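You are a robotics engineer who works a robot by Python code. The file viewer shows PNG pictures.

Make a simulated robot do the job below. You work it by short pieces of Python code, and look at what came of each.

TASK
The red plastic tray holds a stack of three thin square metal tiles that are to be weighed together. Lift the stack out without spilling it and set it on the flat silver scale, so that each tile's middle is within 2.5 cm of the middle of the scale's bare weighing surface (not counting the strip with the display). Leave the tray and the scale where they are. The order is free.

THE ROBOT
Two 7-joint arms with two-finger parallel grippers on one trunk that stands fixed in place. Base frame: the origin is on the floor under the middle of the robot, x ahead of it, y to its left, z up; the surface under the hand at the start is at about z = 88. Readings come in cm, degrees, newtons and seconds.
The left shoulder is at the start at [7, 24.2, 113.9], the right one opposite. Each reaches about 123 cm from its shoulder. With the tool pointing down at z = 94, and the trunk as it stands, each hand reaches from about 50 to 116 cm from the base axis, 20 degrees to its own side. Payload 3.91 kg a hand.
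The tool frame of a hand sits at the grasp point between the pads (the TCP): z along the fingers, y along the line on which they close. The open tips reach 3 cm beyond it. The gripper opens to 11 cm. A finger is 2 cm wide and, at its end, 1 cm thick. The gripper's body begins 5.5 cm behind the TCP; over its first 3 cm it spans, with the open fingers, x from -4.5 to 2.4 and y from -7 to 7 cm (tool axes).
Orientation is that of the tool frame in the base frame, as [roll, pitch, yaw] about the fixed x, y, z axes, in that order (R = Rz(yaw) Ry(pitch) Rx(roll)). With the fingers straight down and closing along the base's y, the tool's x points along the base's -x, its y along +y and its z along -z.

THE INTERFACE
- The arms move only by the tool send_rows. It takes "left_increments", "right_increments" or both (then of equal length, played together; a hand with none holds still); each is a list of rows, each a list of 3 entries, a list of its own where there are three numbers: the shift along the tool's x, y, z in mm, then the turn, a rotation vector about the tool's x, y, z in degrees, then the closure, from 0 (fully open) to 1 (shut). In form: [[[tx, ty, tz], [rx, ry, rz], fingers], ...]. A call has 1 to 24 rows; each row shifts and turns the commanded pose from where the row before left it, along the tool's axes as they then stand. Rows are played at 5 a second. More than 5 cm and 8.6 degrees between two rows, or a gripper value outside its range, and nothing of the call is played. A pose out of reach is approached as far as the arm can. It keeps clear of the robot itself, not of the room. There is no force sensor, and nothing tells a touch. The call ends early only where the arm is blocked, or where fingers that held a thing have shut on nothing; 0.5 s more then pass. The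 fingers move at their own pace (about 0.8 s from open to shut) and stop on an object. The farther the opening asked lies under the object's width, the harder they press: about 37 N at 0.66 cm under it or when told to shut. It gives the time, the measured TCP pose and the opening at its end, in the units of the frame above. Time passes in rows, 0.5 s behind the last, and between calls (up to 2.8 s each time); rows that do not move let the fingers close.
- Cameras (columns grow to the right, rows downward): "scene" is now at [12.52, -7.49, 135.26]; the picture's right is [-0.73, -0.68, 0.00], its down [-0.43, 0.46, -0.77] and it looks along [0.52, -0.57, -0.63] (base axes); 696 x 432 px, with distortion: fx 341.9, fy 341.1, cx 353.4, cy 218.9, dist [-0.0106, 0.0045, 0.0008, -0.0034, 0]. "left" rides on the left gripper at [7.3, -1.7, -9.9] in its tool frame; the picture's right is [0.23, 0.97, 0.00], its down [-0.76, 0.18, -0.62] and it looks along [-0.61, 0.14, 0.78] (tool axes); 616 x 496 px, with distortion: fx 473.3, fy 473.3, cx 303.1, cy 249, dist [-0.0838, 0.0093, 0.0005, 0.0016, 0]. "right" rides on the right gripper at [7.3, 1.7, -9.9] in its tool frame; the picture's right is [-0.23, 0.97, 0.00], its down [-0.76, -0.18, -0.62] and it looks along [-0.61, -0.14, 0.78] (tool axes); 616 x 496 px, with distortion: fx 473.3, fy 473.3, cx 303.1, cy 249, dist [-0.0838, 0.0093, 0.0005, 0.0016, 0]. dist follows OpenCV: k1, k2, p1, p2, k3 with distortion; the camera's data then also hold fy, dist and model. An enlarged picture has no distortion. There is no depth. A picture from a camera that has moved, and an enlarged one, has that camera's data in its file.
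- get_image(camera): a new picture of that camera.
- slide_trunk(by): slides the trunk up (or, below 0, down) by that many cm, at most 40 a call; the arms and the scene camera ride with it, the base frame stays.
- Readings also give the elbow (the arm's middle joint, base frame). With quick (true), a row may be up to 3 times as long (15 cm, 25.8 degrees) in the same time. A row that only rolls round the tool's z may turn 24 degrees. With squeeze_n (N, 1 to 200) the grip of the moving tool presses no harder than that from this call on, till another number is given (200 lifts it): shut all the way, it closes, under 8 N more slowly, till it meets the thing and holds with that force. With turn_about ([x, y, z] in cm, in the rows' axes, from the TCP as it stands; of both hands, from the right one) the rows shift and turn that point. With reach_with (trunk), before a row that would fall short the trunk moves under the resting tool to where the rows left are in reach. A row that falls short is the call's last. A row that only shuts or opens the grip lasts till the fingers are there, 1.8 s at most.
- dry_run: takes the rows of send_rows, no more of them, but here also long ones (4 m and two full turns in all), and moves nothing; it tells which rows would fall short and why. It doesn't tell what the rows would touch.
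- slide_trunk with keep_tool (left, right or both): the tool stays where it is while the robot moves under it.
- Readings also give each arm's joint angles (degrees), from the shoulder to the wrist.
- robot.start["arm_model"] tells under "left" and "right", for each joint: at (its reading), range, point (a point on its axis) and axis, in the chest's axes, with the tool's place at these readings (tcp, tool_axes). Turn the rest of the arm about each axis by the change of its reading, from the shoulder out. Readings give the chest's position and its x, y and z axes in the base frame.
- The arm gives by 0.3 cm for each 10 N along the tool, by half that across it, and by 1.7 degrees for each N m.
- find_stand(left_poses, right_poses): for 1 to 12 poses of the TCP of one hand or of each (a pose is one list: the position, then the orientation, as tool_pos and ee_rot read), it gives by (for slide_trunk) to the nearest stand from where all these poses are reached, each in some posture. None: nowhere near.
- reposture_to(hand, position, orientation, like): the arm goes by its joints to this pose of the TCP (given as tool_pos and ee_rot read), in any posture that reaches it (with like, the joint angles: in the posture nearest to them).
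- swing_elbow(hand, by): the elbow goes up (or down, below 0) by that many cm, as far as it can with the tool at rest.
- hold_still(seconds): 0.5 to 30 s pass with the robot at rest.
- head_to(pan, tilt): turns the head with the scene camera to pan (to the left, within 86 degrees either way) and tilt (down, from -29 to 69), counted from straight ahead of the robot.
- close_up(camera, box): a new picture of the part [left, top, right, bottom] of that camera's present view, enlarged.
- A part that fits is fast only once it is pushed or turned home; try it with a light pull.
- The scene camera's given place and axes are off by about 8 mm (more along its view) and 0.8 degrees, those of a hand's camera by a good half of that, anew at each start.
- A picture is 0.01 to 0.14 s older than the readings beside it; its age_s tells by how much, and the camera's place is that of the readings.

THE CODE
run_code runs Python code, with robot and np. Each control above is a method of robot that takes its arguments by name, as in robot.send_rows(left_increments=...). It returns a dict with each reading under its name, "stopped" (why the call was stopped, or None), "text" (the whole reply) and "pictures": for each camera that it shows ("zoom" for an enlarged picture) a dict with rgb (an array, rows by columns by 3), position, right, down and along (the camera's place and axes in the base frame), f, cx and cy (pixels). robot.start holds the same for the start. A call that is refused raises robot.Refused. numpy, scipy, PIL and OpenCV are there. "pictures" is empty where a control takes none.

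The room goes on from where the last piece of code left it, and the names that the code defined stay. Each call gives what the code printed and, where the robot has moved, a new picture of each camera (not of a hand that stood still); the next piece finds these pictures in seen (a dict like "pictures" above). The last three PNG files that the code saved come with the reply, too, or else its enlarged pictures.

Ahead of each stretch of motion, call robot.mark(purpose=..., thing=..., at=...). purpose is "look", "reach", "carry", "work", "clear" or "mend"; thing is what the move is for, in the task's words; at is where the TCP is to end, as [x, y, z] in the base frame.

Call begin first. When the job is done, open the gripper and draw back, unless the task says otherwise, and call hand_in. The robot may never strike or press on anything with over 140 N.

Request:
begin()

```text
The code runs in /workdir/runs/start0.
clock: 0.0
left_tool_pos: [71.54, -9.08, 119.99]
left_ee_rot: [180.0, -0.1, -179.9]
left_opening: 11.0
left_joint angles: [92.6, 15.3, -64.8, 94.9, 94.7, -115.3, 81.2]
left_elbow: [59.8, 35.42, 117.8]
right_tool_pos: [55.85, -57.78, 116.3]
right_ee_rot: [-180.0, -0.1, 180.0]
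right_opening: 11.0
right_joint angles: [71.4, 84.8, -43.9, 115.2, 100.4, -115.3, 32.0]
right_elbow: [15.14, -77.68, 114.22]
trunk travel left (down, up): [-58.4, 35.6]
chest position: [1.03, -0.47, 113.89]
chest axes: [[1.0, -0.0004, -0.0084], [0.0004, 1.0, 0.0044], [0.0084, -0.0044, 1.0]]
head pan, tilt: [-47.1, 38.8]
at 0 s; pictures: scene, right, left
```

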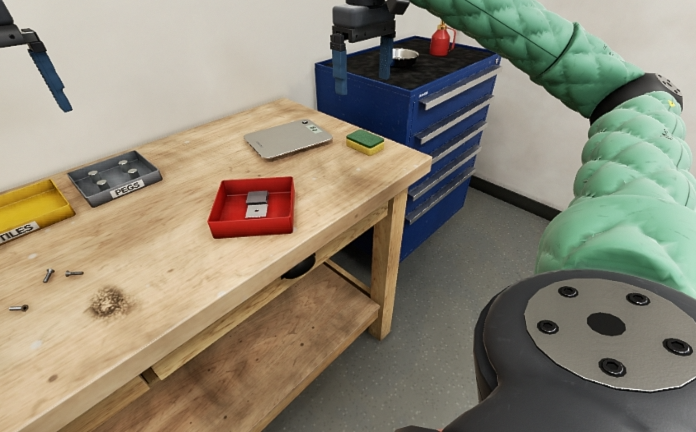

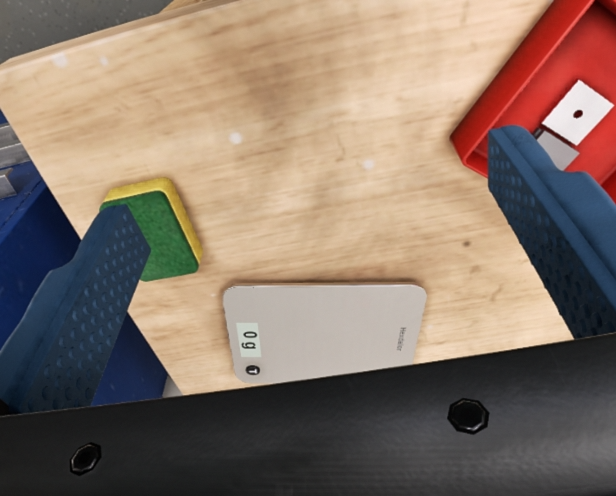

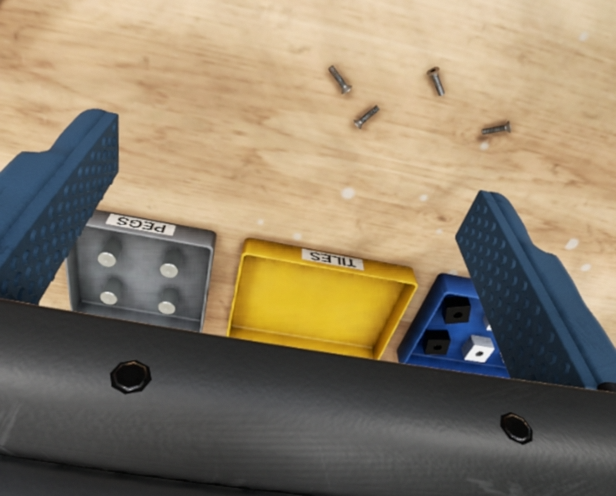

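```python
print(robot.start.keys())
print(robot.start['arm_model'])
for k,v in robot.start['pictures'].items():
    print(k,{a:b for a,b in v.items() if a!='rgb'})
z1=robot.close_up(camera='scene',box=[195,160,311,245])
print(z1['text'])
z2=robot.close_up(camera='scene',box=[230,100,346,175])
z3=robot.close_up(camera='right',box=[496,70,616,190])
```

```text
dict_keys(['stopped', 'text', 'clock', 'left_tool_pos', 'left_ee_rot', 'left_opening', 'left_joint angles', 'left_elbow', 'right_tool_pos', 'right_ee_rot', 'right_opening', 'right_joint angles', 'right_elbow', 'trunk travel left (down, up)', 'chest position', 'chest axes', 'head pan, tilt', 'pictures', 'arm_model'])
{'left': {'at': [92.56, 15.3, -64.75, 94.92, 94.67, -115.32, 81.18], 'range': [[-66.0, 170.0], [-23.0, 147.0], [-147.0, 147.0], [2.0, 144.0], [-164.0, 164.0], [-115.0, 115.0], [-172.0, 172.0]], 'point': [[6.04, 16.09, 0.06], [6.04, 24.75, 0.02], [21.67, 29.04, 0.83], [58.93, 35.8, 4.37], [64.68, 22.29, 11.66], [69.17, -7.92, 26.48], [69.26, -7.96, 20.98]], 'axis': [[0.0, -1.0, 0.0044], [-0.0531, 0.0044, 0.9986], [-0.9632, -0.2641, -0.05], [0.1604, -0.4153, -0.8954], [-0.1323, 0.8899, -0.4365], [-0.988, -0.154, -0.0146], [-0.0159, 0.0075, 0.9998]], 'slides': [False, False, False, False, False, False, False], 'tcp': [69.47, -8.06, 7.48], 'tool_axes': [[-0.9999, -0.0007, -0.0159], [-0.0006, 1.0, -0.0075], [0.0159, -0.0075, -0.9998]]}, 'right': {'at': [71.4, 84.8, -43.94, 115.19, 100.44, -115.27, 31.98], 'range': [[-66.0, 170.0], [-23.0, 147.0], [-147.0, 147.0], [2.0, 144.0], [-164.0, 164.0], [-115.0, 115.0], [-172.0, 172.0]], 'point': [[6.04, -15.09, 0.19], [6.04, -23.75, 0.23], [7.44, -39.91, -0.16], [13.97, -77.37, 0.68], [27.8, -72.9, 8.29], [53.6, -56.52, 23.05], [53.69, -56.56, 17.55]], 'axis': [[0.0,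 -1.0, 0.0044], [-0.3109, -0.0042, -0.9504], [0.0862, -0.996, -0.0238], [-0.4658, -0.0614, 0.8828], [0.7603, 0.4827, 0.4347], [0.5297, -0.848, 0.0153], [0.0155, -0.0083, -0.9998]], 'slides': [False, False, False, False, False, False, False], 'tcp': [53.9, -56.68, 4.05], 'tool_axes': [[-0.9999, -0.0002, -0.0155], [-0.0001, 1.0, -0.0083], [0.0155, -0.0083, -0.9998]]}}
scene {'position': array([ 12.52,  -7.49, 135.26]), 'right': array([-0.7334, -0.6798,  0.0032]), 'down': array([-0.4328,  0.4633, -0.7733]), 'along': array([ 0.5243, -0.5685, -0.634 ]), 'f': 341.9, 'cx': 353.4, 'cy': 218.9, 'fy': 341.1, 'dist': array([-0.0106,  0.0045,  0.0008, -0.0034,  0.    ]), 'model': 'radial', 'age_s': 0.025}
right {'position': array([ 48.54, -55.99, 126.2 ]), 'right': array([ 2.286e-01,  9.735e-01, -2.000e-04]), 'down': array([ 0.7618, -0.1787,  0.6227]), 'along': array([ 0.6062, -0.1425, -0.7825]), 'f': 473.3, 'cx': 303.1, 'cy': 249.0, 'fy': 473.3, 'dist': array([-0.0838,  0.0093,  0.0005,  0.0016,  0.    ]), 'model': 'radial', 'age_s': 0.032}
left {'position': array([ 64.28, -10.76, 129.96]), 'right': array([-2.273e-01,  9.739e-01, -4.000e-04]), 'down': array([0.7619, 0.178 , 0.6228]), 'along': array([ 0.6066,  0.1413, -0.7824]), 'f': 473.3, 'cx': 303.1, 'cy': 249.0, 'fy': 473.3, 'dist': array([-0.0838,  0.0093,  0.0005,  0.0016,  0.    ]), 'model': 'radial', 'age_s': 0.041}
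5.10 times; it has an f, cx and cy of its own
at 0 s; pictures: 002_zoom.png, 003_zoom.png, 004_zoom.png
```

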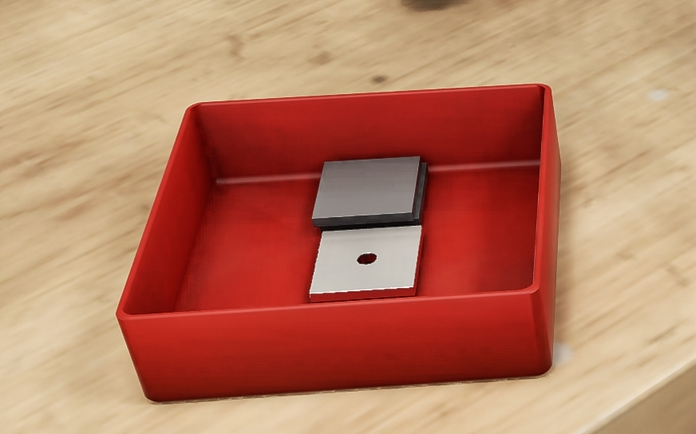

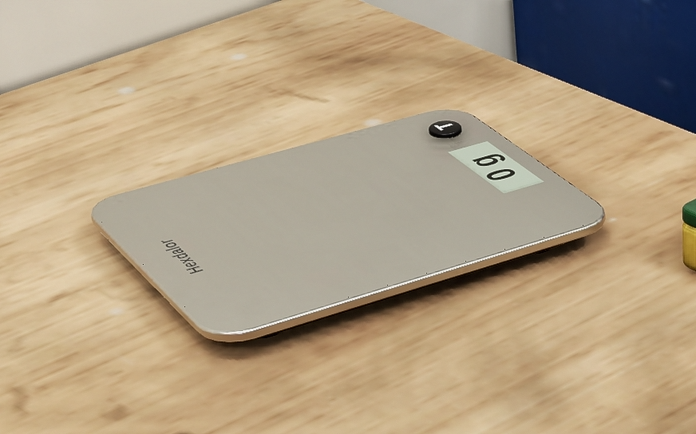

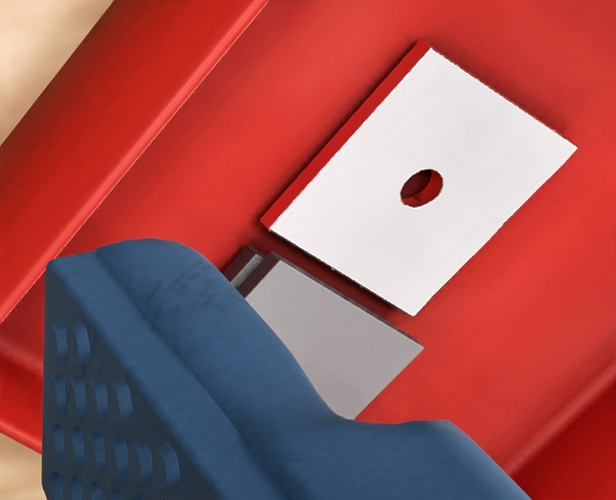

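```python
z4=robot.close_up(camera='scene',box=[235,180,283,225])
print(z4['text'])
Z1=z1['pictures']['zoom'];Z2=z2['pictures']['zoom'];Z3=z3['pictures']['zoom'];Z4=z4['pictures']['zoom']
z5=robot.close_up(camera='right',box=[416,0,616,200]);Z5=z5['pictures']['zoom']
z6=robot.close_up(camera='right',box=[200,240,450,420]);Z6=z6['pictures']['zoom']
for v in (Z1,Z2,Z3,Z4,Z5,Z6): print({a:b for a,b in v.items() if a!='rgb'}, v['rgb'].shape)
```

```text
9.64 times; it has an f, cx and cy of its own
{'position': array([ 12.52,  -7.49, 135.26]), 'right': array([-0.7334, -0.6798,  0.0032]), 'down': array([-0.4328,  0.4633, -0.7733]), 'along': array([ 0.5243, -0.5685, -0.634 ]), 'f': 1743.3, 'cx': 858.7, 'cy': 301.0, 'age_s': 0.025} (434, 696, 3)
{'position': array([ 12.52,  -7.49, 135.26]), 'right': array([-0.7334, -0.6798,  0.0032]), 'down': array([-0.4328,  0.4633, -0.7733]), 'along': array([ 0.5243, -0.5685, -0.634 ]), 'f': 1967.8, 'cx': 723.1, 'cy': 687.2, 'age_s': 0.025} (434, 696, 3)
{'position': array([ 48.54, -55.99, 126.2 ]), 'right': array([ 2.286e-01,  9.735e-01, -2.000e-04]), 'down': array([ 0.7618, -0.1787,  0.6227]), 'along': array([ 0.6062, -0.1425, -0.7825]), 'f': 1846.4, 'cx': -687.1, 'cy': 733.9, 'age_s': 0.032} (500, 616, 3)
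{'position': array([ 12.52,  -7.49, 135.26]), 'right': array([-0.7334, -0.6798,  0.0032]), 'down': array([-0.4328,  0.4633, -0.7733]), 'along': array([ 0.5243, -0.5685, -0.634 ]), 'f': 3295.3, 'cx': 1255.6, 'cy': 375.4, 'age_s': 0.025} (434, 696, 3)
{'position': array([ 48.54, -55.99, 126.2 ]), 'right': array([ 2.286e-01,  9.735e-01, -2.000e-04]), 'down': array([ 0.7618, -0.1787,  0.6227]), 'along': array([ 0.6062, -0.1425, -0.7825]), 'f': 1097.7, 'cx': -158.8, 'cy': 614.6, 'age_s': 0.032} (500, 616, 3)
{'position': array([ 48.54, -55.99, 126.2 ]), 'right': array([ 2.286e-01,  9.735e-01, -2.000e-04]), 'down': array([ 0.7618, -0.1787,  0.6227]), 'along': array([ 0.6062, -0.1425, -0.7825]), 'f': 1147.1, 'cx': 253.9, 'cy': 50.2, 'age_s': 0.032} (500, 616, 3)
at 0 s; pictures: 005_zoom.png, 006_zoom.png, 007_zoom.png
```

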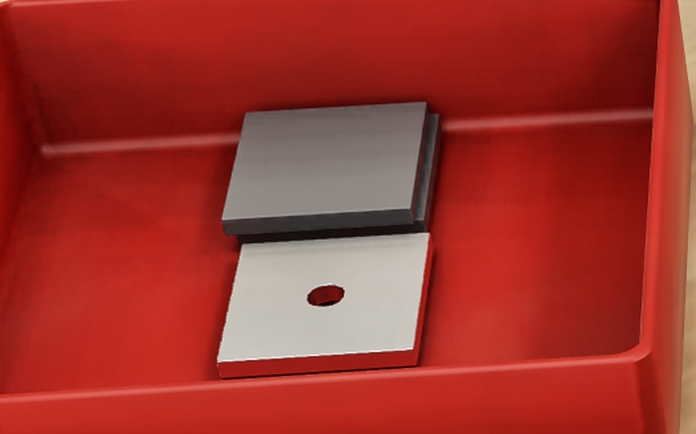

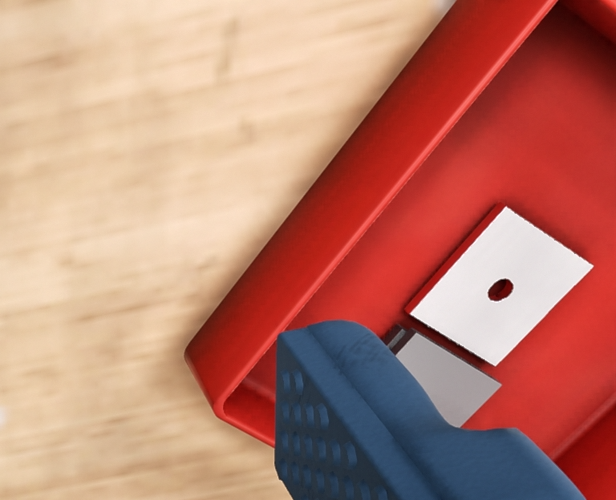

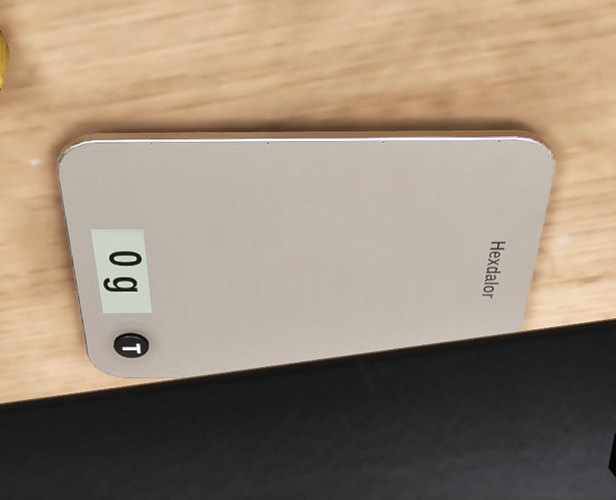

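```python
import cv2
from scipy.spatial.transform import Rotation as Rot
np.set_printoptions(precision=2,suppress=True)
def ray(c,p):
    if 'dist' in c:
        K=np.array([[c['f'],0,c['cx']],[0,c.get('fy',c['f']),c['cy']],[0,0,1]])
        u=cv2.undistortPoints(np.array([[p]],float),K,np.array(c['dist']))[0,0]
    else: u=[(p[0]-c['cx'])/c['f'],(p[1]-c['cy'])/c['f']]
    d=c['along']+u[0]*c['right']+u[1]*c['down']
    return np.array(c['position'],float),d/np.linalg.norm(d)
def onz(c,p,z):
    o,d=ray(c,p);return o+d*(z-o[2])/d[2]
def tri(*obs):
    A=np.zeros((3,3));b=np.zeros(3);rs=[ray(c,p) for c,p in obs]
    for o,d in rs:
        M=np.eye(3)-np.outer(d,d);A+=M;b+=M@o
    x=np.linalg.solve(A,b)
    return x,[float(np.linalg.norm(np.cross(x-o,d)).round(2)) for o,d in rs]
def proj(c,X):
    v=np.array(X)-c['position'];u=np.array([v@c['right'],v@c['down']])/(v@c['along'])
    if 'dist' in c:
        K=np.array([[c['f'],0,c['cx']],[0,c.get('fy',c['f']),c['cy']],[0,0,1]])
        return cv2.projectPoints(np.array([[u[0],u[1],1.]]),np.zeros(3),np.zeros(3),K,np.array(c['dist']))[0][0,0]
    return u*c['f']+[c['cx'],c['cy']]
for n,a,b in [('pl FL',(243,243),(414,316)),('pl FR',(429,233),(270,229)),('pl NR',(414,349),(431,48)),('pl NL',(218,362),(577,148)),('hole',(326,294),(422,188)),('top NR',(411,208),(280,259)),('top NL',(222,220),(423,348))]:
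    print(n,*tri((Z4,a),(Z3,b)))
print('tray FR top',*tri((Z1,(548,86)),(Z5,(218,413))))
for n,a,b in [('T',(445,127),(130,347)),('disp',(447,151),(152,312)),('disp',(486,142),(101,313)),('disp',(544,181),(91,229)),('disp',(503,192),(146,229))]:
    print(n,*tri((Z2,a),(Z6,b)))
```

```text
pl FL [ 71.62 -36.61  88.76] [0.03, 0.03]
pl FR [ 68.83 -39.84  88.71] [0.03, 0.03]
pl NR [ 65.58 -37.02  88.67] [0.05, 0.05]
pl NL [ 68.45 -33.78  88.64] [0.05, 0.05]
hole [ 68.6  -36.82  88.73] [0.02, 0.02]
top NR [ 69.31 -39.79  89.22] [0.02, 0.02]
top NL [ 72.22 -36.53  89.17] [0.03, 0.03]
tray FR top [ 68.96 -47.59  92.41] [0.1, 0.1]
T [ 93.71 -72.95  90.33] [0.15, 0.15]
disp [ 91.46 -71.13  90.21] [0.16, 0.16]
disp [ 91.23 -73.71  89.97] [0.15, 0.15]
disp [ 84.98 -72.16  90.25] [0.1, 0.1]
disp [ 85.45 -69.68  90.34] [0.08, 0.08]
at 0 s; pictures: none, as the robot has not moved
```

```python
from PIL import Image
def enh(c,box,name,s=3,g=0.6):
    im=c['rgb'][box[1]:box[3],box[0]:box[2]].astype(float)/255
    im=(im**g*255).astype(np.uint8)
    Image.fromarray(cv2.resize(im,None,fx=s,fy=s,interpolation=cv2.INTER_CUBIC)).save(name)
enh(Z4,[190,80,480,400],'a.png')
z7=robot.close_up(camera='right',box=[520,105,590,165]);Z7=z7['pictures']['zoom']
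enh(Z7,[0,0,616,500],'b.png',s=1.6)
S=robot.start['pictures']['scene'];R0=robot.start['pictures']['right']
za=robot.close_up(camera='scene',box=[250,120,440,240]);Za=za['pictures']['zoom']
Image.fromarray(Za['rgb']).save('c.png')
```

```text
at 0 s; pictures: a.png, b.png, c.png
```

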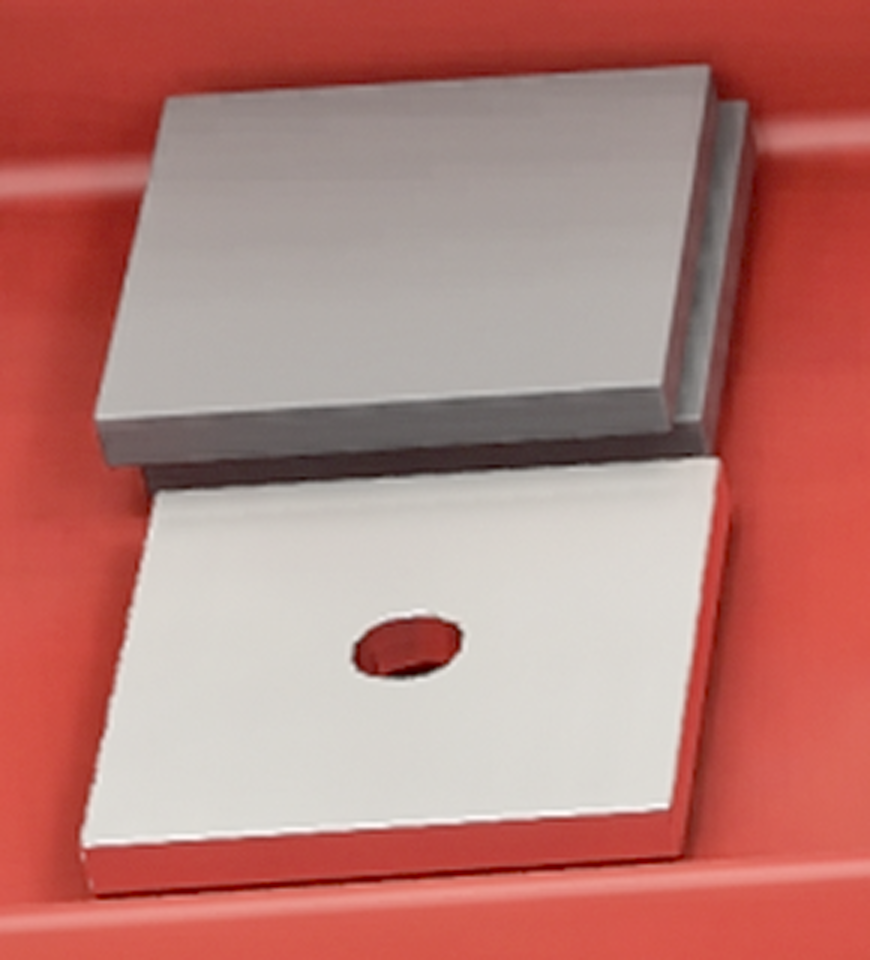

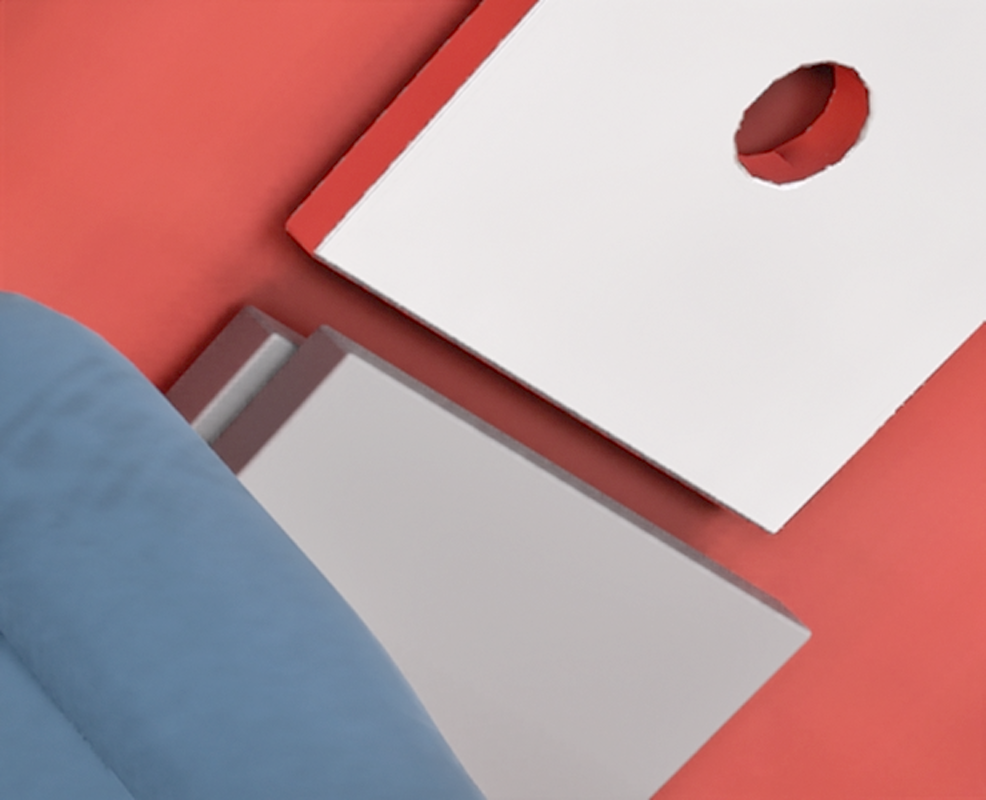

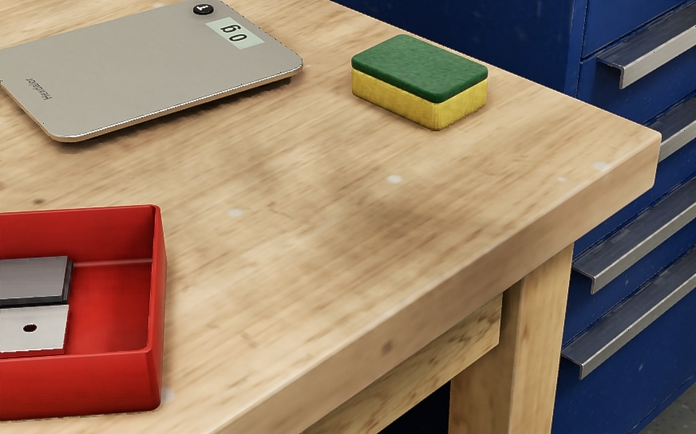

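```python
for n,a,b in [('spot',(394,179),(236,138)),('spot2',(236,213),(368,164)),('spot3',(603,166),(60,60)),('spot4',(562,179),(104,61)),('knot',(38,201),(466,243))]:
    print(n,*tri((Za,a),(R0,b)))
A=lambda x,y:(190+(x+.5)/3-.5,80+(y+.5)/3-.5)
B=lambda x,y:((x+.5)/1.6-.5,(y+.5)/1.6-.5)
for n,a,b in [('top NR top',A(663,385),B(350,352)),('top NR bot',A(670,428),B(324,324)),('2 NR top',A(702,420),B(277,333)),('top NL',A(97,420),B(810,632)),('pl FR top',A(718,459),B(315,254)),('pl FR bot',A(730,505),B(286,228)),('pl FL',A(156,491),B(777,532))]:
    print(n,*tri((Z4,a),(Z7,b)))
for p in [(245,112),(426,101),(411,208),(222,220)]: print(onz(Z4,p,89.2))
print('tray rim')
for p in [(190,103),(549,84),(540,292),(117,316)]: print(onz(Z1,p,92.4))
print('tray bottom')
for p in [(148,402),(550,374)]: print(onz(Z1,p,88))
```

```text
spot [ 64.65 -65.78  88.17] [0.0, 0.0]
spot2 [ 69.94 -54.97  87.95] [0.01, 0.01]
spot3 [ 54.53 -77.58  88.25] [0.15, 0.15]
spot4 [ 55.6  -74.04  88.26] [0.07, 0.07]
knot [ 81.4  -46.36  87.9 ] [0.11, 0.11]
top NR top [ 69.33 -39.79  89.21] [0.02, 0.02]
top NR bot [ 69.33 -39.78  88.79] [0.01, 0.01]
2 NR top [ 69.34 -40.07  88.72] [0.03, 0.03]
top NL [ 72.2  -36.53  89.19] [0.02, 0.02]
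pl FR top [ 68.83 -39.85  88.71] [0.02, 0.02]
pl FR bot [ 68.83 -39.87  88.25] [0.03, 0.03]
pl FL [ 71.65 -36.6   88.73] [0.01, 0.01]
[ 75.51 -39.4   89.2 ]
[ 72.68 -42.69  89.2 ]
[ 69.31 -39.8   89.2 ]
[ 72.14 -36.51  89.2 ]
tray rim
[ 79.45 -35.71  92.4 ]
[ 68.93 -47.73  92.4 ]
[ 57.42 -37.85  92.4 ]
[ 68.1  -25.87  92.4 ]
tray bottom
[ 67.99 -25.87  88.  ]
[ 57.59 -37.87  88.  ]
at 0 s; pictures: none, as the robot has not moved
```

```python
def inter(l1,l2):
    h=lambda p:np.array([p[0],p[1],1.])
    x=np.cross(np.cross(h(l1[0]),h(l1[1])),np.cross(h(l2[0]),h(l2[1])));return x[:2]/x[2]
E=[((105,198),(435,110)),((470,113),(600,203)),((590,226),(235,334)),((200,331),(93,217))]
C2=[inter(E[i],E[(i+1)%4]) for i in range(4)]
for c in C2: print(c,onz(Z2,c,90.1))
E6=[((59,170),(88,355)),((100,142),(520,140)),((555,170),(523,328))]
print(tri((Z2,C2[1]),(Z6,inter(E6[0],E6[1]))),tri((Z2,C2[2]),(Z6,inter(E6[1],E6[2]))))
print(tri((Z2,(196,270)),(Z6,(498,243))))
a=robot.close_up(camera='scene',box=[0,130,200,260])
b=robot.close_up(camera='left',box=[380,250,540,390])
c=robot.close_up(camera='scene',box=[0,230,320,432])
```

```text
[457.14 104.1 ] [ 96.28 -75.9   90.1 ]
[620.03 216.86] [ 79.47 -72.18  90.1 ]
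[209.96 341.62] [ 84.15 -50.26  90.1 ]
[ 81.14 204.36] [100.73 -54.18  90.1 ]
(array([ 79.33, -72.01,  90.22]), [0.03, 0.03]) (array([ 84.92, -50.76,  89.55]), [0.06, 0.06])
(array([ 90.56, -54.1 ,  89.93]), [0.09, 0.09])
at 0 s; pictures: 010_zoom.png, 011_zoom.png, 012_zoom.png
```

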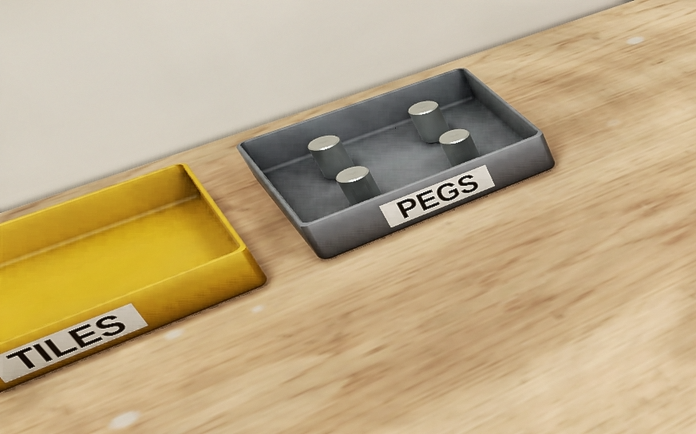

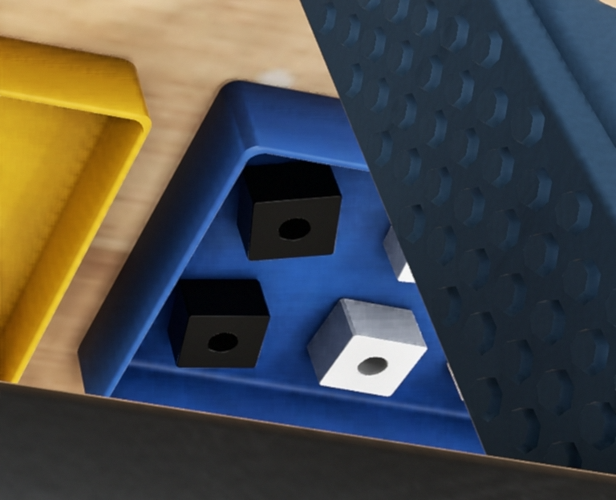

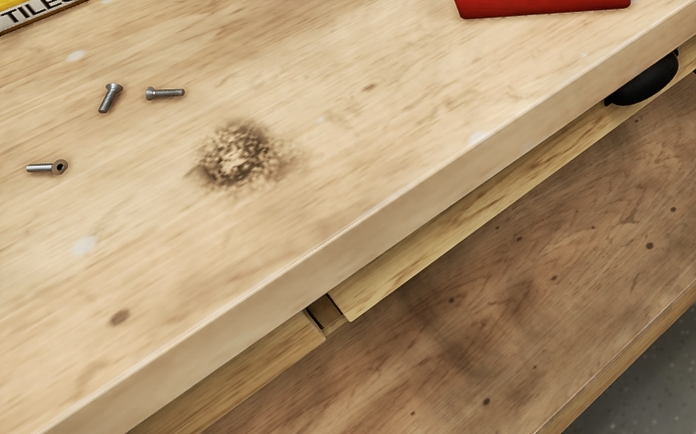

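```python
def Rdown(yaw): return Rot.from_euler('z',yaw,degrees=True)*Rot.from_matrix(np.diag([-1.,1,-1]))
cmd={'p':np.array(robot.start['right_tool_pos'],float),'R':Rot.from_euler('xyz',robot.start['right_ee_rot'],degrees=True),'g':0.0}
def mkrows(poses):
    p,R=cmd['p'],cmd['R'];rows=[]
    for q,Q,g in poses:
        rows.append([[float(v) for v in R.inv().apply(q-p)*10],[float(v) for v in (R.inv()*Q).as_rotvec(degrees=True)],float(g)])
        p,R=q,Q
    return rows
def ease(n):
    t=np.arange(1,n+1)/n;return t*t*(3-2*t)
def path(ctrl,R1=None,g1=None,n=10):
    from math import comb
    P=[cmd['p']]+[np.array(c,float) for c in ctrl];k=len(P)-1
    R1=cmd['R'] if R1 is None else R1;g1=cmd['g'] if g1 is None else g1
    rv=(cmd['R'].inv()*R1).as_rotvec()
    return [(sum(comb(k,i)*s**i*(1-s)**(k-i)*P[i] for i in range(k+1)),cmd['R']*Rot.from_rotvec(rv*s),cmd['g']+(g1-cmd['g'])*s) for s in ease(n)]
def play(poses,**kw):
    r=robot.send_rows(right_increments=mkrows(poses),**kw)
    cmd['p'],cmd['R'],cmd['g']=poses[-1]
    print('cmd',cmd['p'],'meas',r['right_tool_pos'],r['right_ee_rot'],'open',r['right_opening'],'stopped',r['stopped'])
    return r
u=np.array([72.2-69.33,-36.53+39.79]);print(np.degrees(np.arctan2(-u[0],u[1])))
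u=np.array([71.62-68.83+68.45-65.58,-36.61+39.84-33.78+37.02]);print(np.degrees(np.arctan2(-u[0],u[1])))
P1=path([[66,-41,112],[68.6,-36.8,100]],Rdown(-41.2),0.38,n=14)
print(robot.dry_run(right_increments=mkrows(P1+[(np.array([68.6,-36.8,91.4]),Rdown(-41.2),.4),(np.array([72.4,-39.6,91.4]),Rdown(-41.2),.4),(np.array([72.4,-39.6,100]),Rdown(-41.2),.4),(np.array([90.6,-61.2,100]),Rdown(-41.2),.4),(np.array([90.6,-61.2,93]),Rdown(-41.2),.4)]))['text'])
```

```text
-41.35966102334932
-41.179655108882756
every row is in reach
at 0 s; pictures: scene
```

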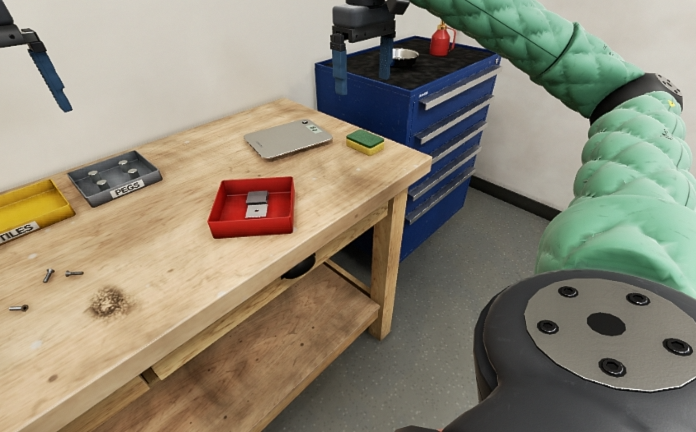

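```python
U=np.array([np.sin(np.radians(41.2)),np.cos(np.radians(41.2)),0]);V=np.array([U[1],-U[0],0])
hov=np.array([68.6,-36.8,99])-1.0*V
P1=path([[66,-39,110],hov],Rdown(-41.2),0.36,n=13)
robot.mark(purpose='reach',thing='metal tiles in the red tray',at=list(hov))
r=play(P1)
print(r['text'])
```

```text
cmd [ 67.85 -36.14  99.  ] meas [67.71, -35.94, 99.28] [179.9, 0.1, 138.6] open 6.99 stopped None
clock: 3.9
left_tool_pos: [71.54, -9.07, 120.05]
left_ee_rot: [180.0, -0.1, -179.9]
left_opening: 11.0
left_joint angles: [92.5, 15.3, -64.8, 95.2, 94.6, -115.3, 81.4]
left_elbow: [59.65, 35.12, 118.23]
right_tool_pos: [67.71, -35.94, 99.28]
right_ee_rot: [179.9, 0.1, 138.6]
right_opening: 6.99
right_joint angles: [71.4, 63.2, -61.7, 116.9, 87.2, -103.8, 92.5]
right_elbow: [33.45, -70.99, 107.17]
right joints allow a turn about the tool's z of: [80.0, -260.0]
trunk travel left (down, up): [-58.4, 35.6]
chest position: [1.01, -0.37, 114.18]
chest axes: [[1.0, 0.0001, -0.0097], [0.0, 1.0, 0.0034], [0.0097, -0.0034, 0.9999]]
head pan, tilt: [-47.1, 38.8]
at 4 s; pictures: scene, right
```

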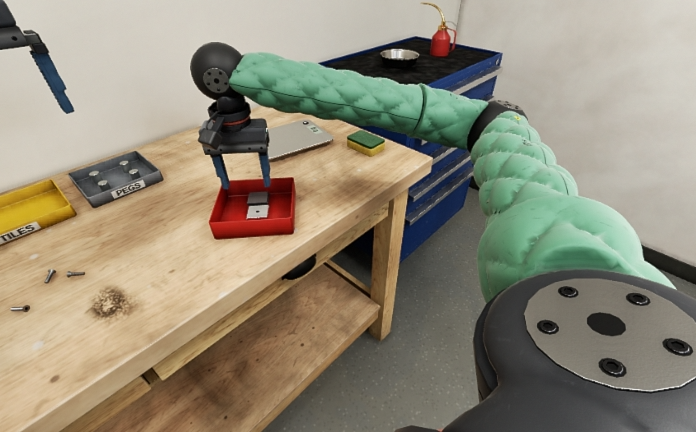

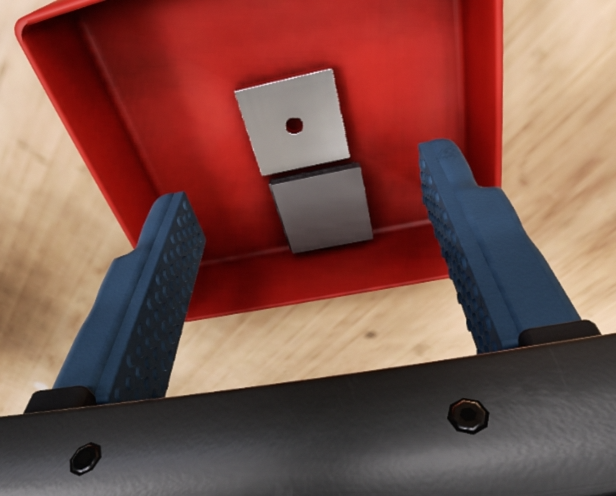

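```python
R1=seen['right'];S1=seen['scene']
print({a:b for a,b in R1.items() if a!='rgb'})
g=robot.get_image(camera='right');print(g['text']);print(g['pictures']['right']['position'])
Y1=robot.close_up(camera='right',box=[180,55,430,265])['pictures']['zoom']
Y2=robot.close_up(camera='right',box=[250,130,380,220])['pictures']['zoom']
Y3=robot.close_up(camera='scene',box=[190,145,310,240])['pictures']['zoom']
print({a:b for a,b in Y1.items() if a!='rgb'})
```

```text
{'position': array([ 63.33, -29.87, 109.15]), 'right': array([0.81, 0.58, 0.  ]), 'down': array([ 0.45, -0.64,  0.62]), 'along': array([ 0.36, -0.51, -0.78]), 'f': 473.3, 'cx': 303.1, 'cy': 249.0, 'fy': 473.3, 'dist': array([-0.08,  0.01,  0.  ,  0.  ,  0.  ]), 'model': 'radial', 'age_s': 0.028}
taken
[ 63.33 -29.87 109.15]
{'position': array([ 63.33, -29.87, 109.15]), 'right': array([0.81, 0.58, 0.  ]), 'down': array([ 0.45, -0.64,  0.62]), 'along': array([ 0.36, -0.51, -0.78]), 'f': 1104.8, 'cx': 304.1, 'cy': 462.9, 'age_s': 0.028}
at 4 s; pictures: 018_zoom.png, 019_zoom.png, 020_zoom.png
```

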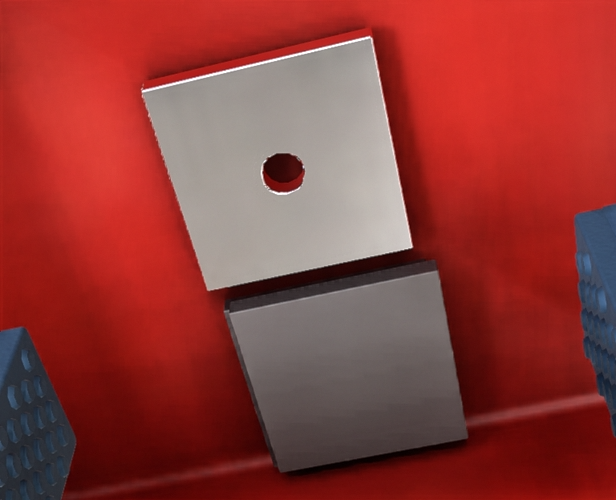

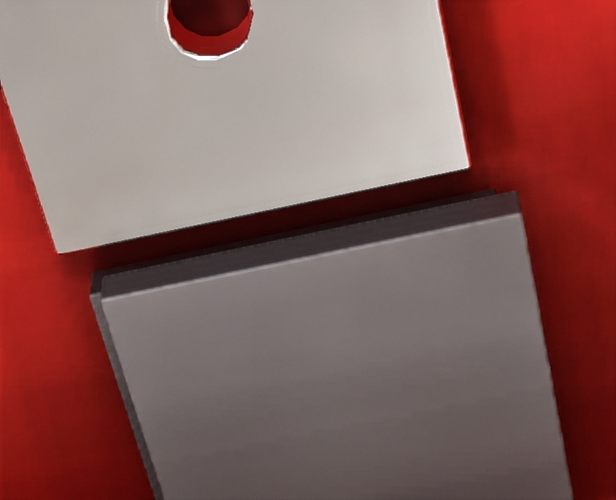

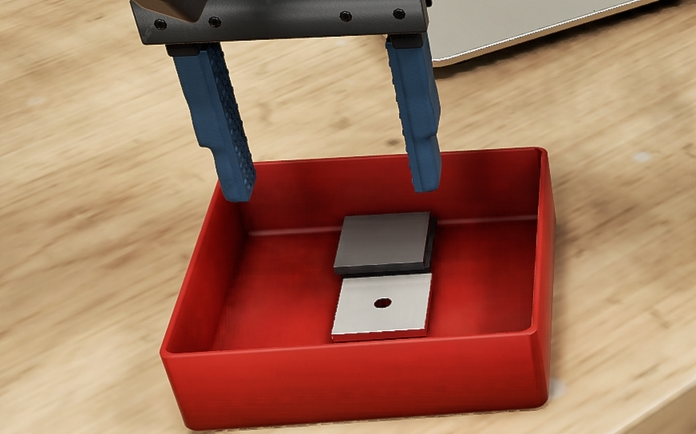

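```python
F1=robot.close_up(camera='right',box=[130,175,233,258])['pictures']['zoom']
F2=robot.close_up(camera='right',box=[390,125,493,208])['pictures']['zoom']
F3=robot.close_up(camera='scene',box=[205,160,285,205])['pictures']['zoom']
```

```text
at 4 s; pictures: 021_zoom.png, 022_zoom.png, 023_zoom.png
```

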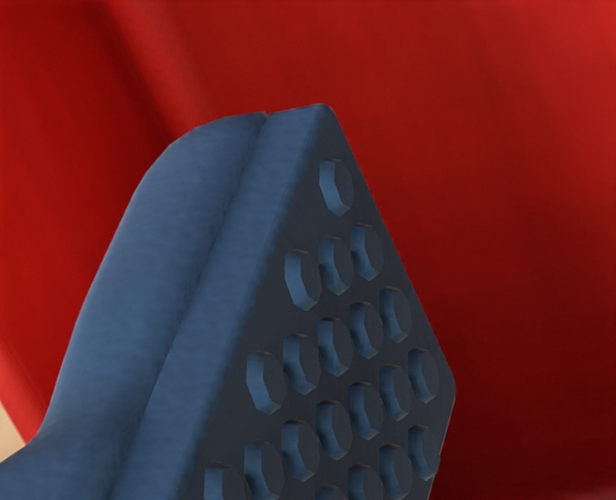

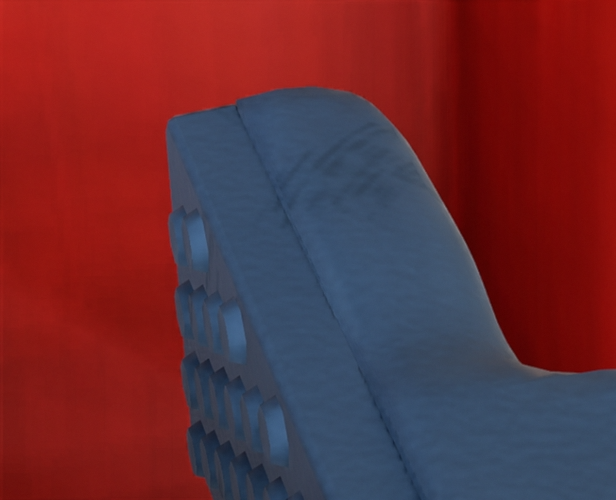

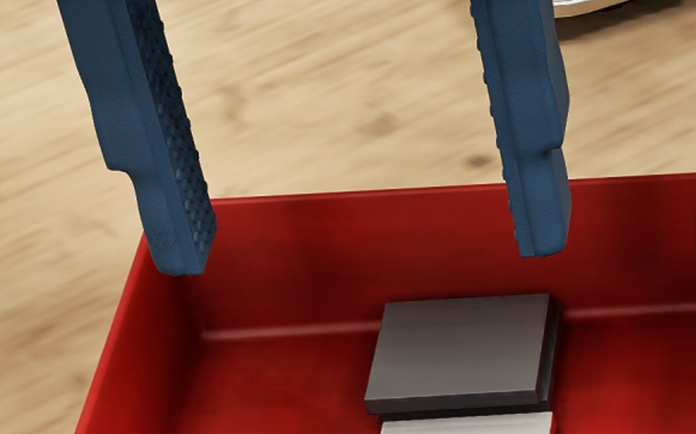

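```python
from scipy.optimize import least_squares
def pose(r): return np.array(r['right_tool_pos']),Rot.from_euler('xyz',r['right_ee_rot'],degrees=True)
T0=pose(robot.start);T1=pose(r)
for a,b in [((F1,(328,103)),(F3,(520,256))),((F2,(167,118)),(F3,(204,274)))]:
    X,e=tri(a,b);print('tip',X,e,T1[1].inv().apply(X-T1[0]))
obs={
'plFL':[('s',Z4,A(156,491)),('h',Z7,B(777,532)),('h',Y1,(412,247)),('s',Y3,(344,279))],
'plFR':[('s',Z4,A(718,459)),('h',Z7,B(315,254)),('h',Y1,(208,290)),('s',Y3,(431,274))],
'plNR':[('s',Z4,A(672,808)),('h',Z3,(431,48)),('h',Y1,(142,90)),('s',Y3,(424,329))],
'plNL':[('s',Z4,A(83,846)),('h',Z3,(577,148)),('h',Y1,(372,37)),('s',Y3,(332,335))],
'hole':[('s',Z4,A(408,646)),('h',Z3,(422,188)),('h',Y1,(283,173.5)),('s',Y3,(383,302.5))],
'tNR':[('s',Z4,A(663,385)),('h',Z7,B(350,352)),('h',Y1,(230,313)),('s',Y3,(423,261))],
'tNL':[('s',Z4,A(97,420)),('h',Z7,B(810,632)),('h',Y1,(438,270)),('s',Y3,(334,267))],
'tFL':[('s',Z4,A(165,97)),('h',Y1,(467,438)),('s',Y3,(345,216))],
'tFR':[('s',Z4,A(709,65)),('h',Y1,(283,472)),('s',Y3,(430,211))],
'spot':[('s',Za,(394,179)),('h',R0,(236,138))],
'spot2':[('s',Za,(236,213)),('h',R0,(368,164))],
'spot4':[('s',Za,(562,179)),('h',R0,(104,61))],
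'knot':[('s',Za,(38,201)),('h',R0,(466,243))],
'd1':[('s',Z2,(447,151)),('h',Z6,(152,312))],
'd3':[('s',Z2,(544,181)),('h',Z6,(91,229))],
'd4':[('s',Z2,(503,192)),('h',Z6,(146,229))],
}
tips=[('h',F1,(328,103),T1,1,-1,6.99),('h',F2,(167,118),T1,1,1,6.99),('h',F1,(457,392),T1,-1,-1,6.99),('s',F3,(520,256),T1,1,-1,6.99),('s',F3,(204,274),T1,1,1,6.99),('h',Z3,(48,261),T0,1,1,11.0)]
def corr(c,d):
    M=np.array([c['right'],c['down'],c['along']]).T
    M2=M@Rot.from_rotvec(d[3:],degrees=True).as_matrix()
    o=dict(c);o['position']=c['position']+M@d[:3];o['right'],o['down'],o['along']=M2.T
    return o
def solve():
    names=list(obs)
    x0=np.concatenate([np.zeros(12),[0.9,0.1,3.0]]+[tri(*[(c,p) for _,c,p in obs[n]])[0] for n in names])
    def res(x):
        D={'s':x[:6],'h':x[6:12]};w,e,L=x[12:15];out=[x[:3]/0.5,x[3:6]/0.5,x[6:9]/0.28,x[9:12]/0.28,[(w-0.9)/0.2,(e-0.08)/0.08,(L-3)/0.07]]
        for i,n in enumerate(names):
            X=x[15+3*i:18+3*i]
            for k,c,p in obs[n]:
                dist=np.linalg.norm(X-c['position'])
                out.append((proj(corr(c,D[k]),X)-p)/np.hypot(1.0,c['f']*np.hypot(0.0007,0.02/dist)))
        for k,c,p,T,sx,sy,op in tips:
            X=T[0]+T[1].apply([sx*w,sy*(op/2+e),L]);dist=np.linalg.norm(X-c['position'])
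            out.append((proj(corr(c,D[k]),X)-p)/np.hypot(1.5,c['f']*0.04/dist))
        return np.concatenate(out)
    s=least_squares(res,x0);sd=np.sqrt(np.diag(np.linalg.inv(s.jac.T@s.jac)))
    print('cost',s.cost,len(s.fun),'\n',s.x[:15],'\n',sd[:15])
    Pn={n:s.x[15+3*i:18+3*i] for i,n in enumerate(names)}
    for i,n in enumerate(names): print(n,Pn[n],sd[15+3*i:18+3*i])
    return {'s':s.x[:6],'h':s.x[6:12]},Pn,s
D,Pn,s=solve()
for n in ['plFL','plFR','plNR','plNL','hole','tNR','tNL']: print('handonly',n,*tri(*[(c,p) for k,c,p in obs[n] if k=='h']))
for pre in ['pl','t']:
    q=[Pn[pre+k] for k in ['FL','FR','NR','NL']]
    print(pre,np.mean(q,0),[round(np.linalg.norm(q[i]-q[(i+1)%4]),3) for i in range(4)])
    uu=q[0]-q[1]+q[3]-q[2];vv=q[0]+q[1]-q[2]-q[3];print(np.degrees(np.arctan2(-uu[0],uu[1])),np.degrees(np.arctan2(vv[1],vv[0])))
```

```text
tip [ 64.78 -37.76  96.78] [0.33, 0.33] [ 1.   -3.31  2.49]
tip [ 69.88 -32.64  96.24] [0.34, 0.34] [0.56 3.9  3.05]
cost 11.844302453295601 123 
 [ 0.29 -0.56  0.92 -0.49 -0.02  0.01 -0.04 -0.43  0.19  0.15  0.08 -0.21
  0.98  0.09  2.97] 
 [0.27 0.3  0.28 0.22 0.2  0.25 0.04 0.06 0.12 0.15 0.12 0.13 0.03 0.03
 0.07]
plFL [ 70.9  -36.81  88.81] [0.04 0.04 0.11]
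plFR [ 68.15 -40.01  88.79] [0.05 0.05 0.1 ]
plNR [ 64.94 -37.23  88.79] [0.05 0.05 0.1 ]
plNL [ 67.75 -34.05  88.77] [0.04 0.04 0.11]
hole [ 67.92 -37.03  88.83] [0.04 0.05 0.11]
tNR [ 68.65 -39.95  89.29] [0.04 0.05 0.1 ]
tNL [ 71.45 -36.74  89.27] [0.04 0.04 0.11]
tFL [ 74.6  -39.5   89.36] [0.11 0.08 0.17]
tFR [ 71.92 -42.75  89.25] [0.08 0.09 0.14]
spot [ 64.22 -65.67  87.99] [0.16 0.14 0.24]
spot2 [ 69.34 -54.92  87.91] [0.15 0.1  0.19]
spot4 [ 55.32 -73.91  88.02] [0.14 0.18 0.28]
knot [ 80.57 -46.39  87.92] [0.18 0.09 0.2 ]
d1 [ 90.72 -70.9   89.92] [0.34 0.18 0.31]
d3 [ 84.4  -71.97  89.93] [0.29 0.17 0.29]
d4 [ 84.81 -69.48  90.06] [0.27 0.15 0.27]
handonly plFL [ 71.1  -36.98  89.47] [0.09, 0.09]
handonly plFR [ 68.35 -40.15  89.45] [0.1, 0.1]
handonly plNR [ 65.17 -37.37  89.48] [0.09, 0.09]
handonly plNL [ 67.96 -34.23  89.49] [0.08, 0.08]
handonly hole [ 68.13 -37.19  89.51] [0.08, 0.08]
handonly tNR [ 68.85 -40.08  89.93] [0.08, 0.08]
handonly tNL [ 71.64 -36.91  89.93] [0.09, 0.09]
pl [ 67.94 -37.03  88.79] [np.float64(4.224), np.float64(4.243), np.float64(4.249), np.float64(4.195)]
-41.06942951562574 -41.07834996972358
t [ 71.66 -39.73  89.29] [np.float64(4.209), np.float64(4.308), np.float64(4.26), np.float64(4.188)]
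-40.25984860731005 -40.91032404150713
at 4 s; pictures: none, as the robot has not moved
```

```python
def sync(r):
    cmd['p'],cmd['R']=pose(r)
sync(r)
tgt=np.array([67.94,-37.03,92.6])
robot.mark(purpose='reach',thing='loose metal tile beside the stack',at=[67.94,-37.03,91.45])
r2=play(path([[67.94,-37.03,95.5],tgt],Rdown(-41.0),1-5.8/11,n=7))
T2=pose(r2)
W1=robot.close_up(camera='right',box=[170,110,460,345])['pictures']['zoom']
W2=robot.close_up(camera='scene',box=[215,170,305,230])['pictures']['zoom']
```

```text
cmd [ 67.94 -37.03  92.6 ] meas [67.96, -37.04, 92.68] [180.0, -0.2, 139.1] open 5.91 stopped None
at 6 s; pictures: scene, right, 025_zoom.png, 026_zoom.png
```

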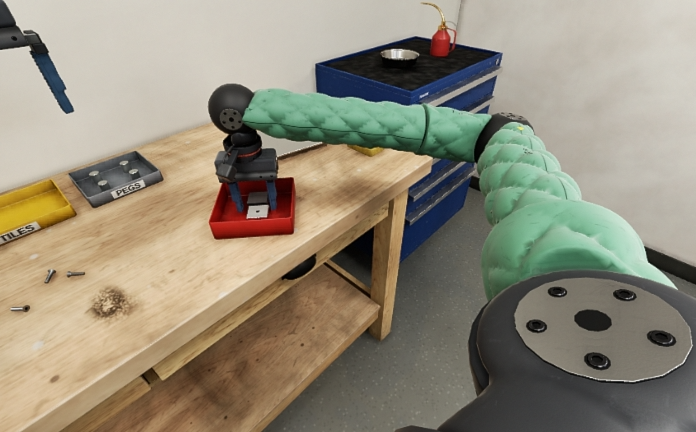

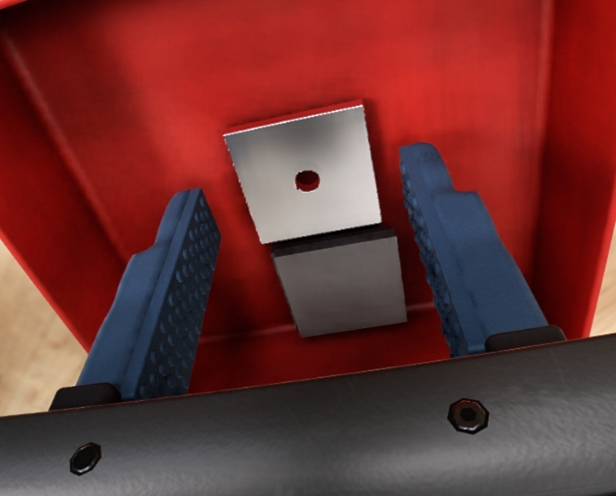

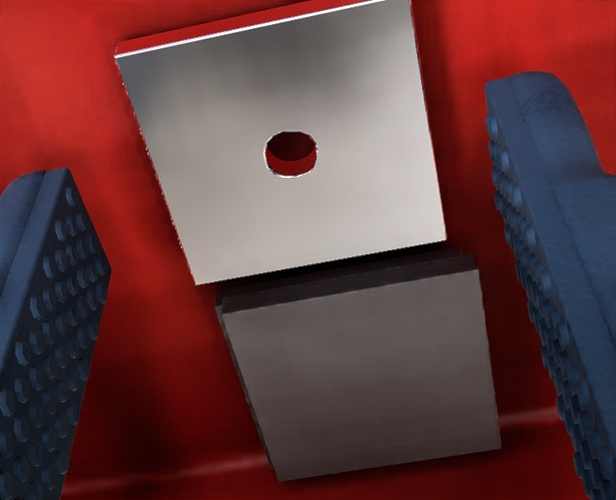

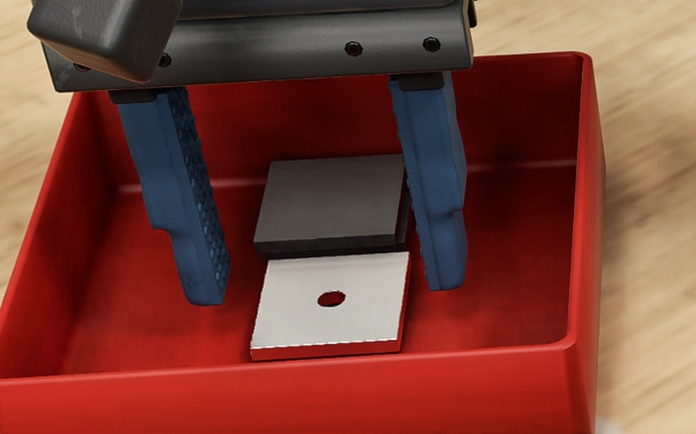

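```python
R2=seen['right']
for n,a,b in [('plFL',(446,239),(269,260)),('plFR',(197,285),(409,252)),('plNR',(115,56),(397,340)),('plNL',None,(250,348)),('hole',(291,154),(331,298)),('tNR',(223,313),(394,233)),('tNL',(478,268),(253,242)),('tFL',(501,448),(271,162)),('tFR',(282,480),None)]:
    if a: obs[n].append(('h',W1,a))
    if b: obs[n].append(('s',W2,b))
obs['plNL'].append(('h',R2,(363,105)))
tips+= [('h',W1,(68,168),T2,1,-1,5.91),('h',W1,(486,84),T2,1,1,5.91),('h',W1,(112,270),T2,-1,-1,5.91),('s',W2,(430,291),T2,1,-1,5.91),('s',W2,(222,304),T2,1,1,5.91)]
obs['bNR']=[('s',Z4,A(702,420)),('h',Z7,B(277,333)),('h',Y2,(90,294)),('h',W1,(216,307))]
obs['plNRb']=[('s',Z4,A(681,855)),('h',Z3,(420,39)),('h',Y1,(144,81)),('h',W1,(119,42))]
D,Pn,s=solve()
for pre in ['pl','t']:
    q=[Pn[pre+k] for k in ['FL','FR','NR','NL']]
    print(pre,np.mean(q,0),[round(np.linalg.norm(q[i]-q[(i+1)%4]),3) for i in range(4)])
    uu=q[0]-q[1]+q[3]-q[2];vv=q[0]+q[1]-q[2]-q[3];print(np.degrees(np.arctan2(-uu[0],uu[1])),np.degrees(np.arctan2(vv[1],vv[0])))
cW1=corr(W1,D['h']);cW2=corr(W2,D['s'])
for n,a,b in [('tip',(68,168),(430,291)),('tip',(486,84),(222,304)),('plFL',(446,239),(269,260)),('plFR',(197,285),(409,252)),('plNR',(115,56),(397,340)),('hole',(291,154),(331,298))]:
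    X,e=tri((cW1,a),(cW2,b));print(n,X,e,T2[1].inv().apply(X-T2[0]))
```

```text
cost 26.46276819747867 183 
 [ 0.24 -0.55  1.33 -0.49 -0.13  0.27 -0.1  -0.43  0.23  0.16  0.29 -0.04
  0.96  0.06  2.96] 
 [0.25 0.26 0.22 0.19 0.18 0.19 0.02 0.05 0.09 0.09 0.06 0.09 0.02 0.02
 0.07]
plFL [ 70.89 -36.75  88.96] [0.04 0.03 0.09]
plFR [ 68.17 -39.93  88.9 ] [0.03 0.03 0.09]
plNR [ 64.99 -37.17  88.91] [0.03 0.03 0.09]
plNL [ 67.75 -34.    88.94] [0.03 0.03 0.09]
hole [ 67.94 -36.96  88.97] [0.03 0.03 0.09]
tNR [ 68.68 -39.86  89.38] [0.03 0.03 0.09]
tNL [ 71.43 -36.67  89.41] [0.04 0.03 0.09]
tFL [ 74.57 -39.43  89.47] [0.09 0.07 0.13]
tFR [ 71.94 -42.67  89.3 ] [0.07 0.07 0.12]
spot [ 64.3  -65.55  87.91] [0.14 0.13 0.23]
spot2 [ 69.39 -54.81  87.92] [0.14 0.09 0.18]
spot4 [ 55.41 -73.79  87.88] [0.11 0.16 0.26]
knot [ 80.54 -46.31  88.03] [0.17 0.09 0.18]
d1 [ 90.7  -70.78  89.91] [0.31 0.15 0.28]
d3 [ 84.43 -71.87  89.87] [0.27 0.15 0.27]
d4 [ 84.83 -69.38  90.03] [0.25 0.13 0.25]
bNR [ 68.69 -40.14  88.91] [0.03 0.03 0.09]
plNRb [ 64.98 -37.16  88.46] [0.03 0.03 0.09]
pl [ 67.95 -36.96  88.93] [np.float64(4.186), np.float64(4.219), np.float64(4.204), np.float64(4.174)]
-40.83386104343459 -41.08701841749208
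t [ 71.65 -39.66  89.39] [np.float64(4.177), np.float64(4.306), np.float64(4.215), np.float64(4.171)]
-39.950511632413644 -41.018600632920574
tip [ 65.25 -38.7   89.68] [0.01, 0.01] [ 0.96 -3.03  3.01]
tip [ 69.19 -34.16  89.71] [0.02, 0.02] [0.95 2.98 2.97]
plFL [ 70.88 -36.74  88.98] [0.0, 0.0] [-2.02  2.14  3.69]
plFR [ 68.21 -39.96  88.86] [0.01, 0.01] [-2.11 -2.04  3.81]
plNR [ 65.03 -37.19  88.84] [0.01, 0.01] [ 2.1  -2.03  3.85]
hole [ 67.95 -36.94  88.97] [0.0, 0.0] [0.06 0.07 3.71]
at 6 s; pictures: none, as the robot has not moved
```

```python
cmd['p']=np.array(r2['right_tool_pos'],float)
robot.mark(purpose='reach',thing='loose metal tile beside the stack',at=[67.97,-36.98,91.56])
P=path([[67.97,-36.98,91.56]],n=3)
P.append((P[-1][0],P[-1][1],1.0))
r3=play(P,squeeze_n=20)
T3=pose(r3)
W3=robot.close_up(camera='right',box=[160,100,470,370])['pictures']['zoom']
W4=robot.close_up(camera='scene',box=[215,170,305,230])['pictures']['zoom']
```

```text
cmd [ 67.97 -36.98  91.56] meas [67.92, -36.95, 91.54] [-179.8, -0.1, 139.2] open 4.27 stopped None
at 8 s; pictures: scene, right, 029_zoom.png, 030_zoom.png
```

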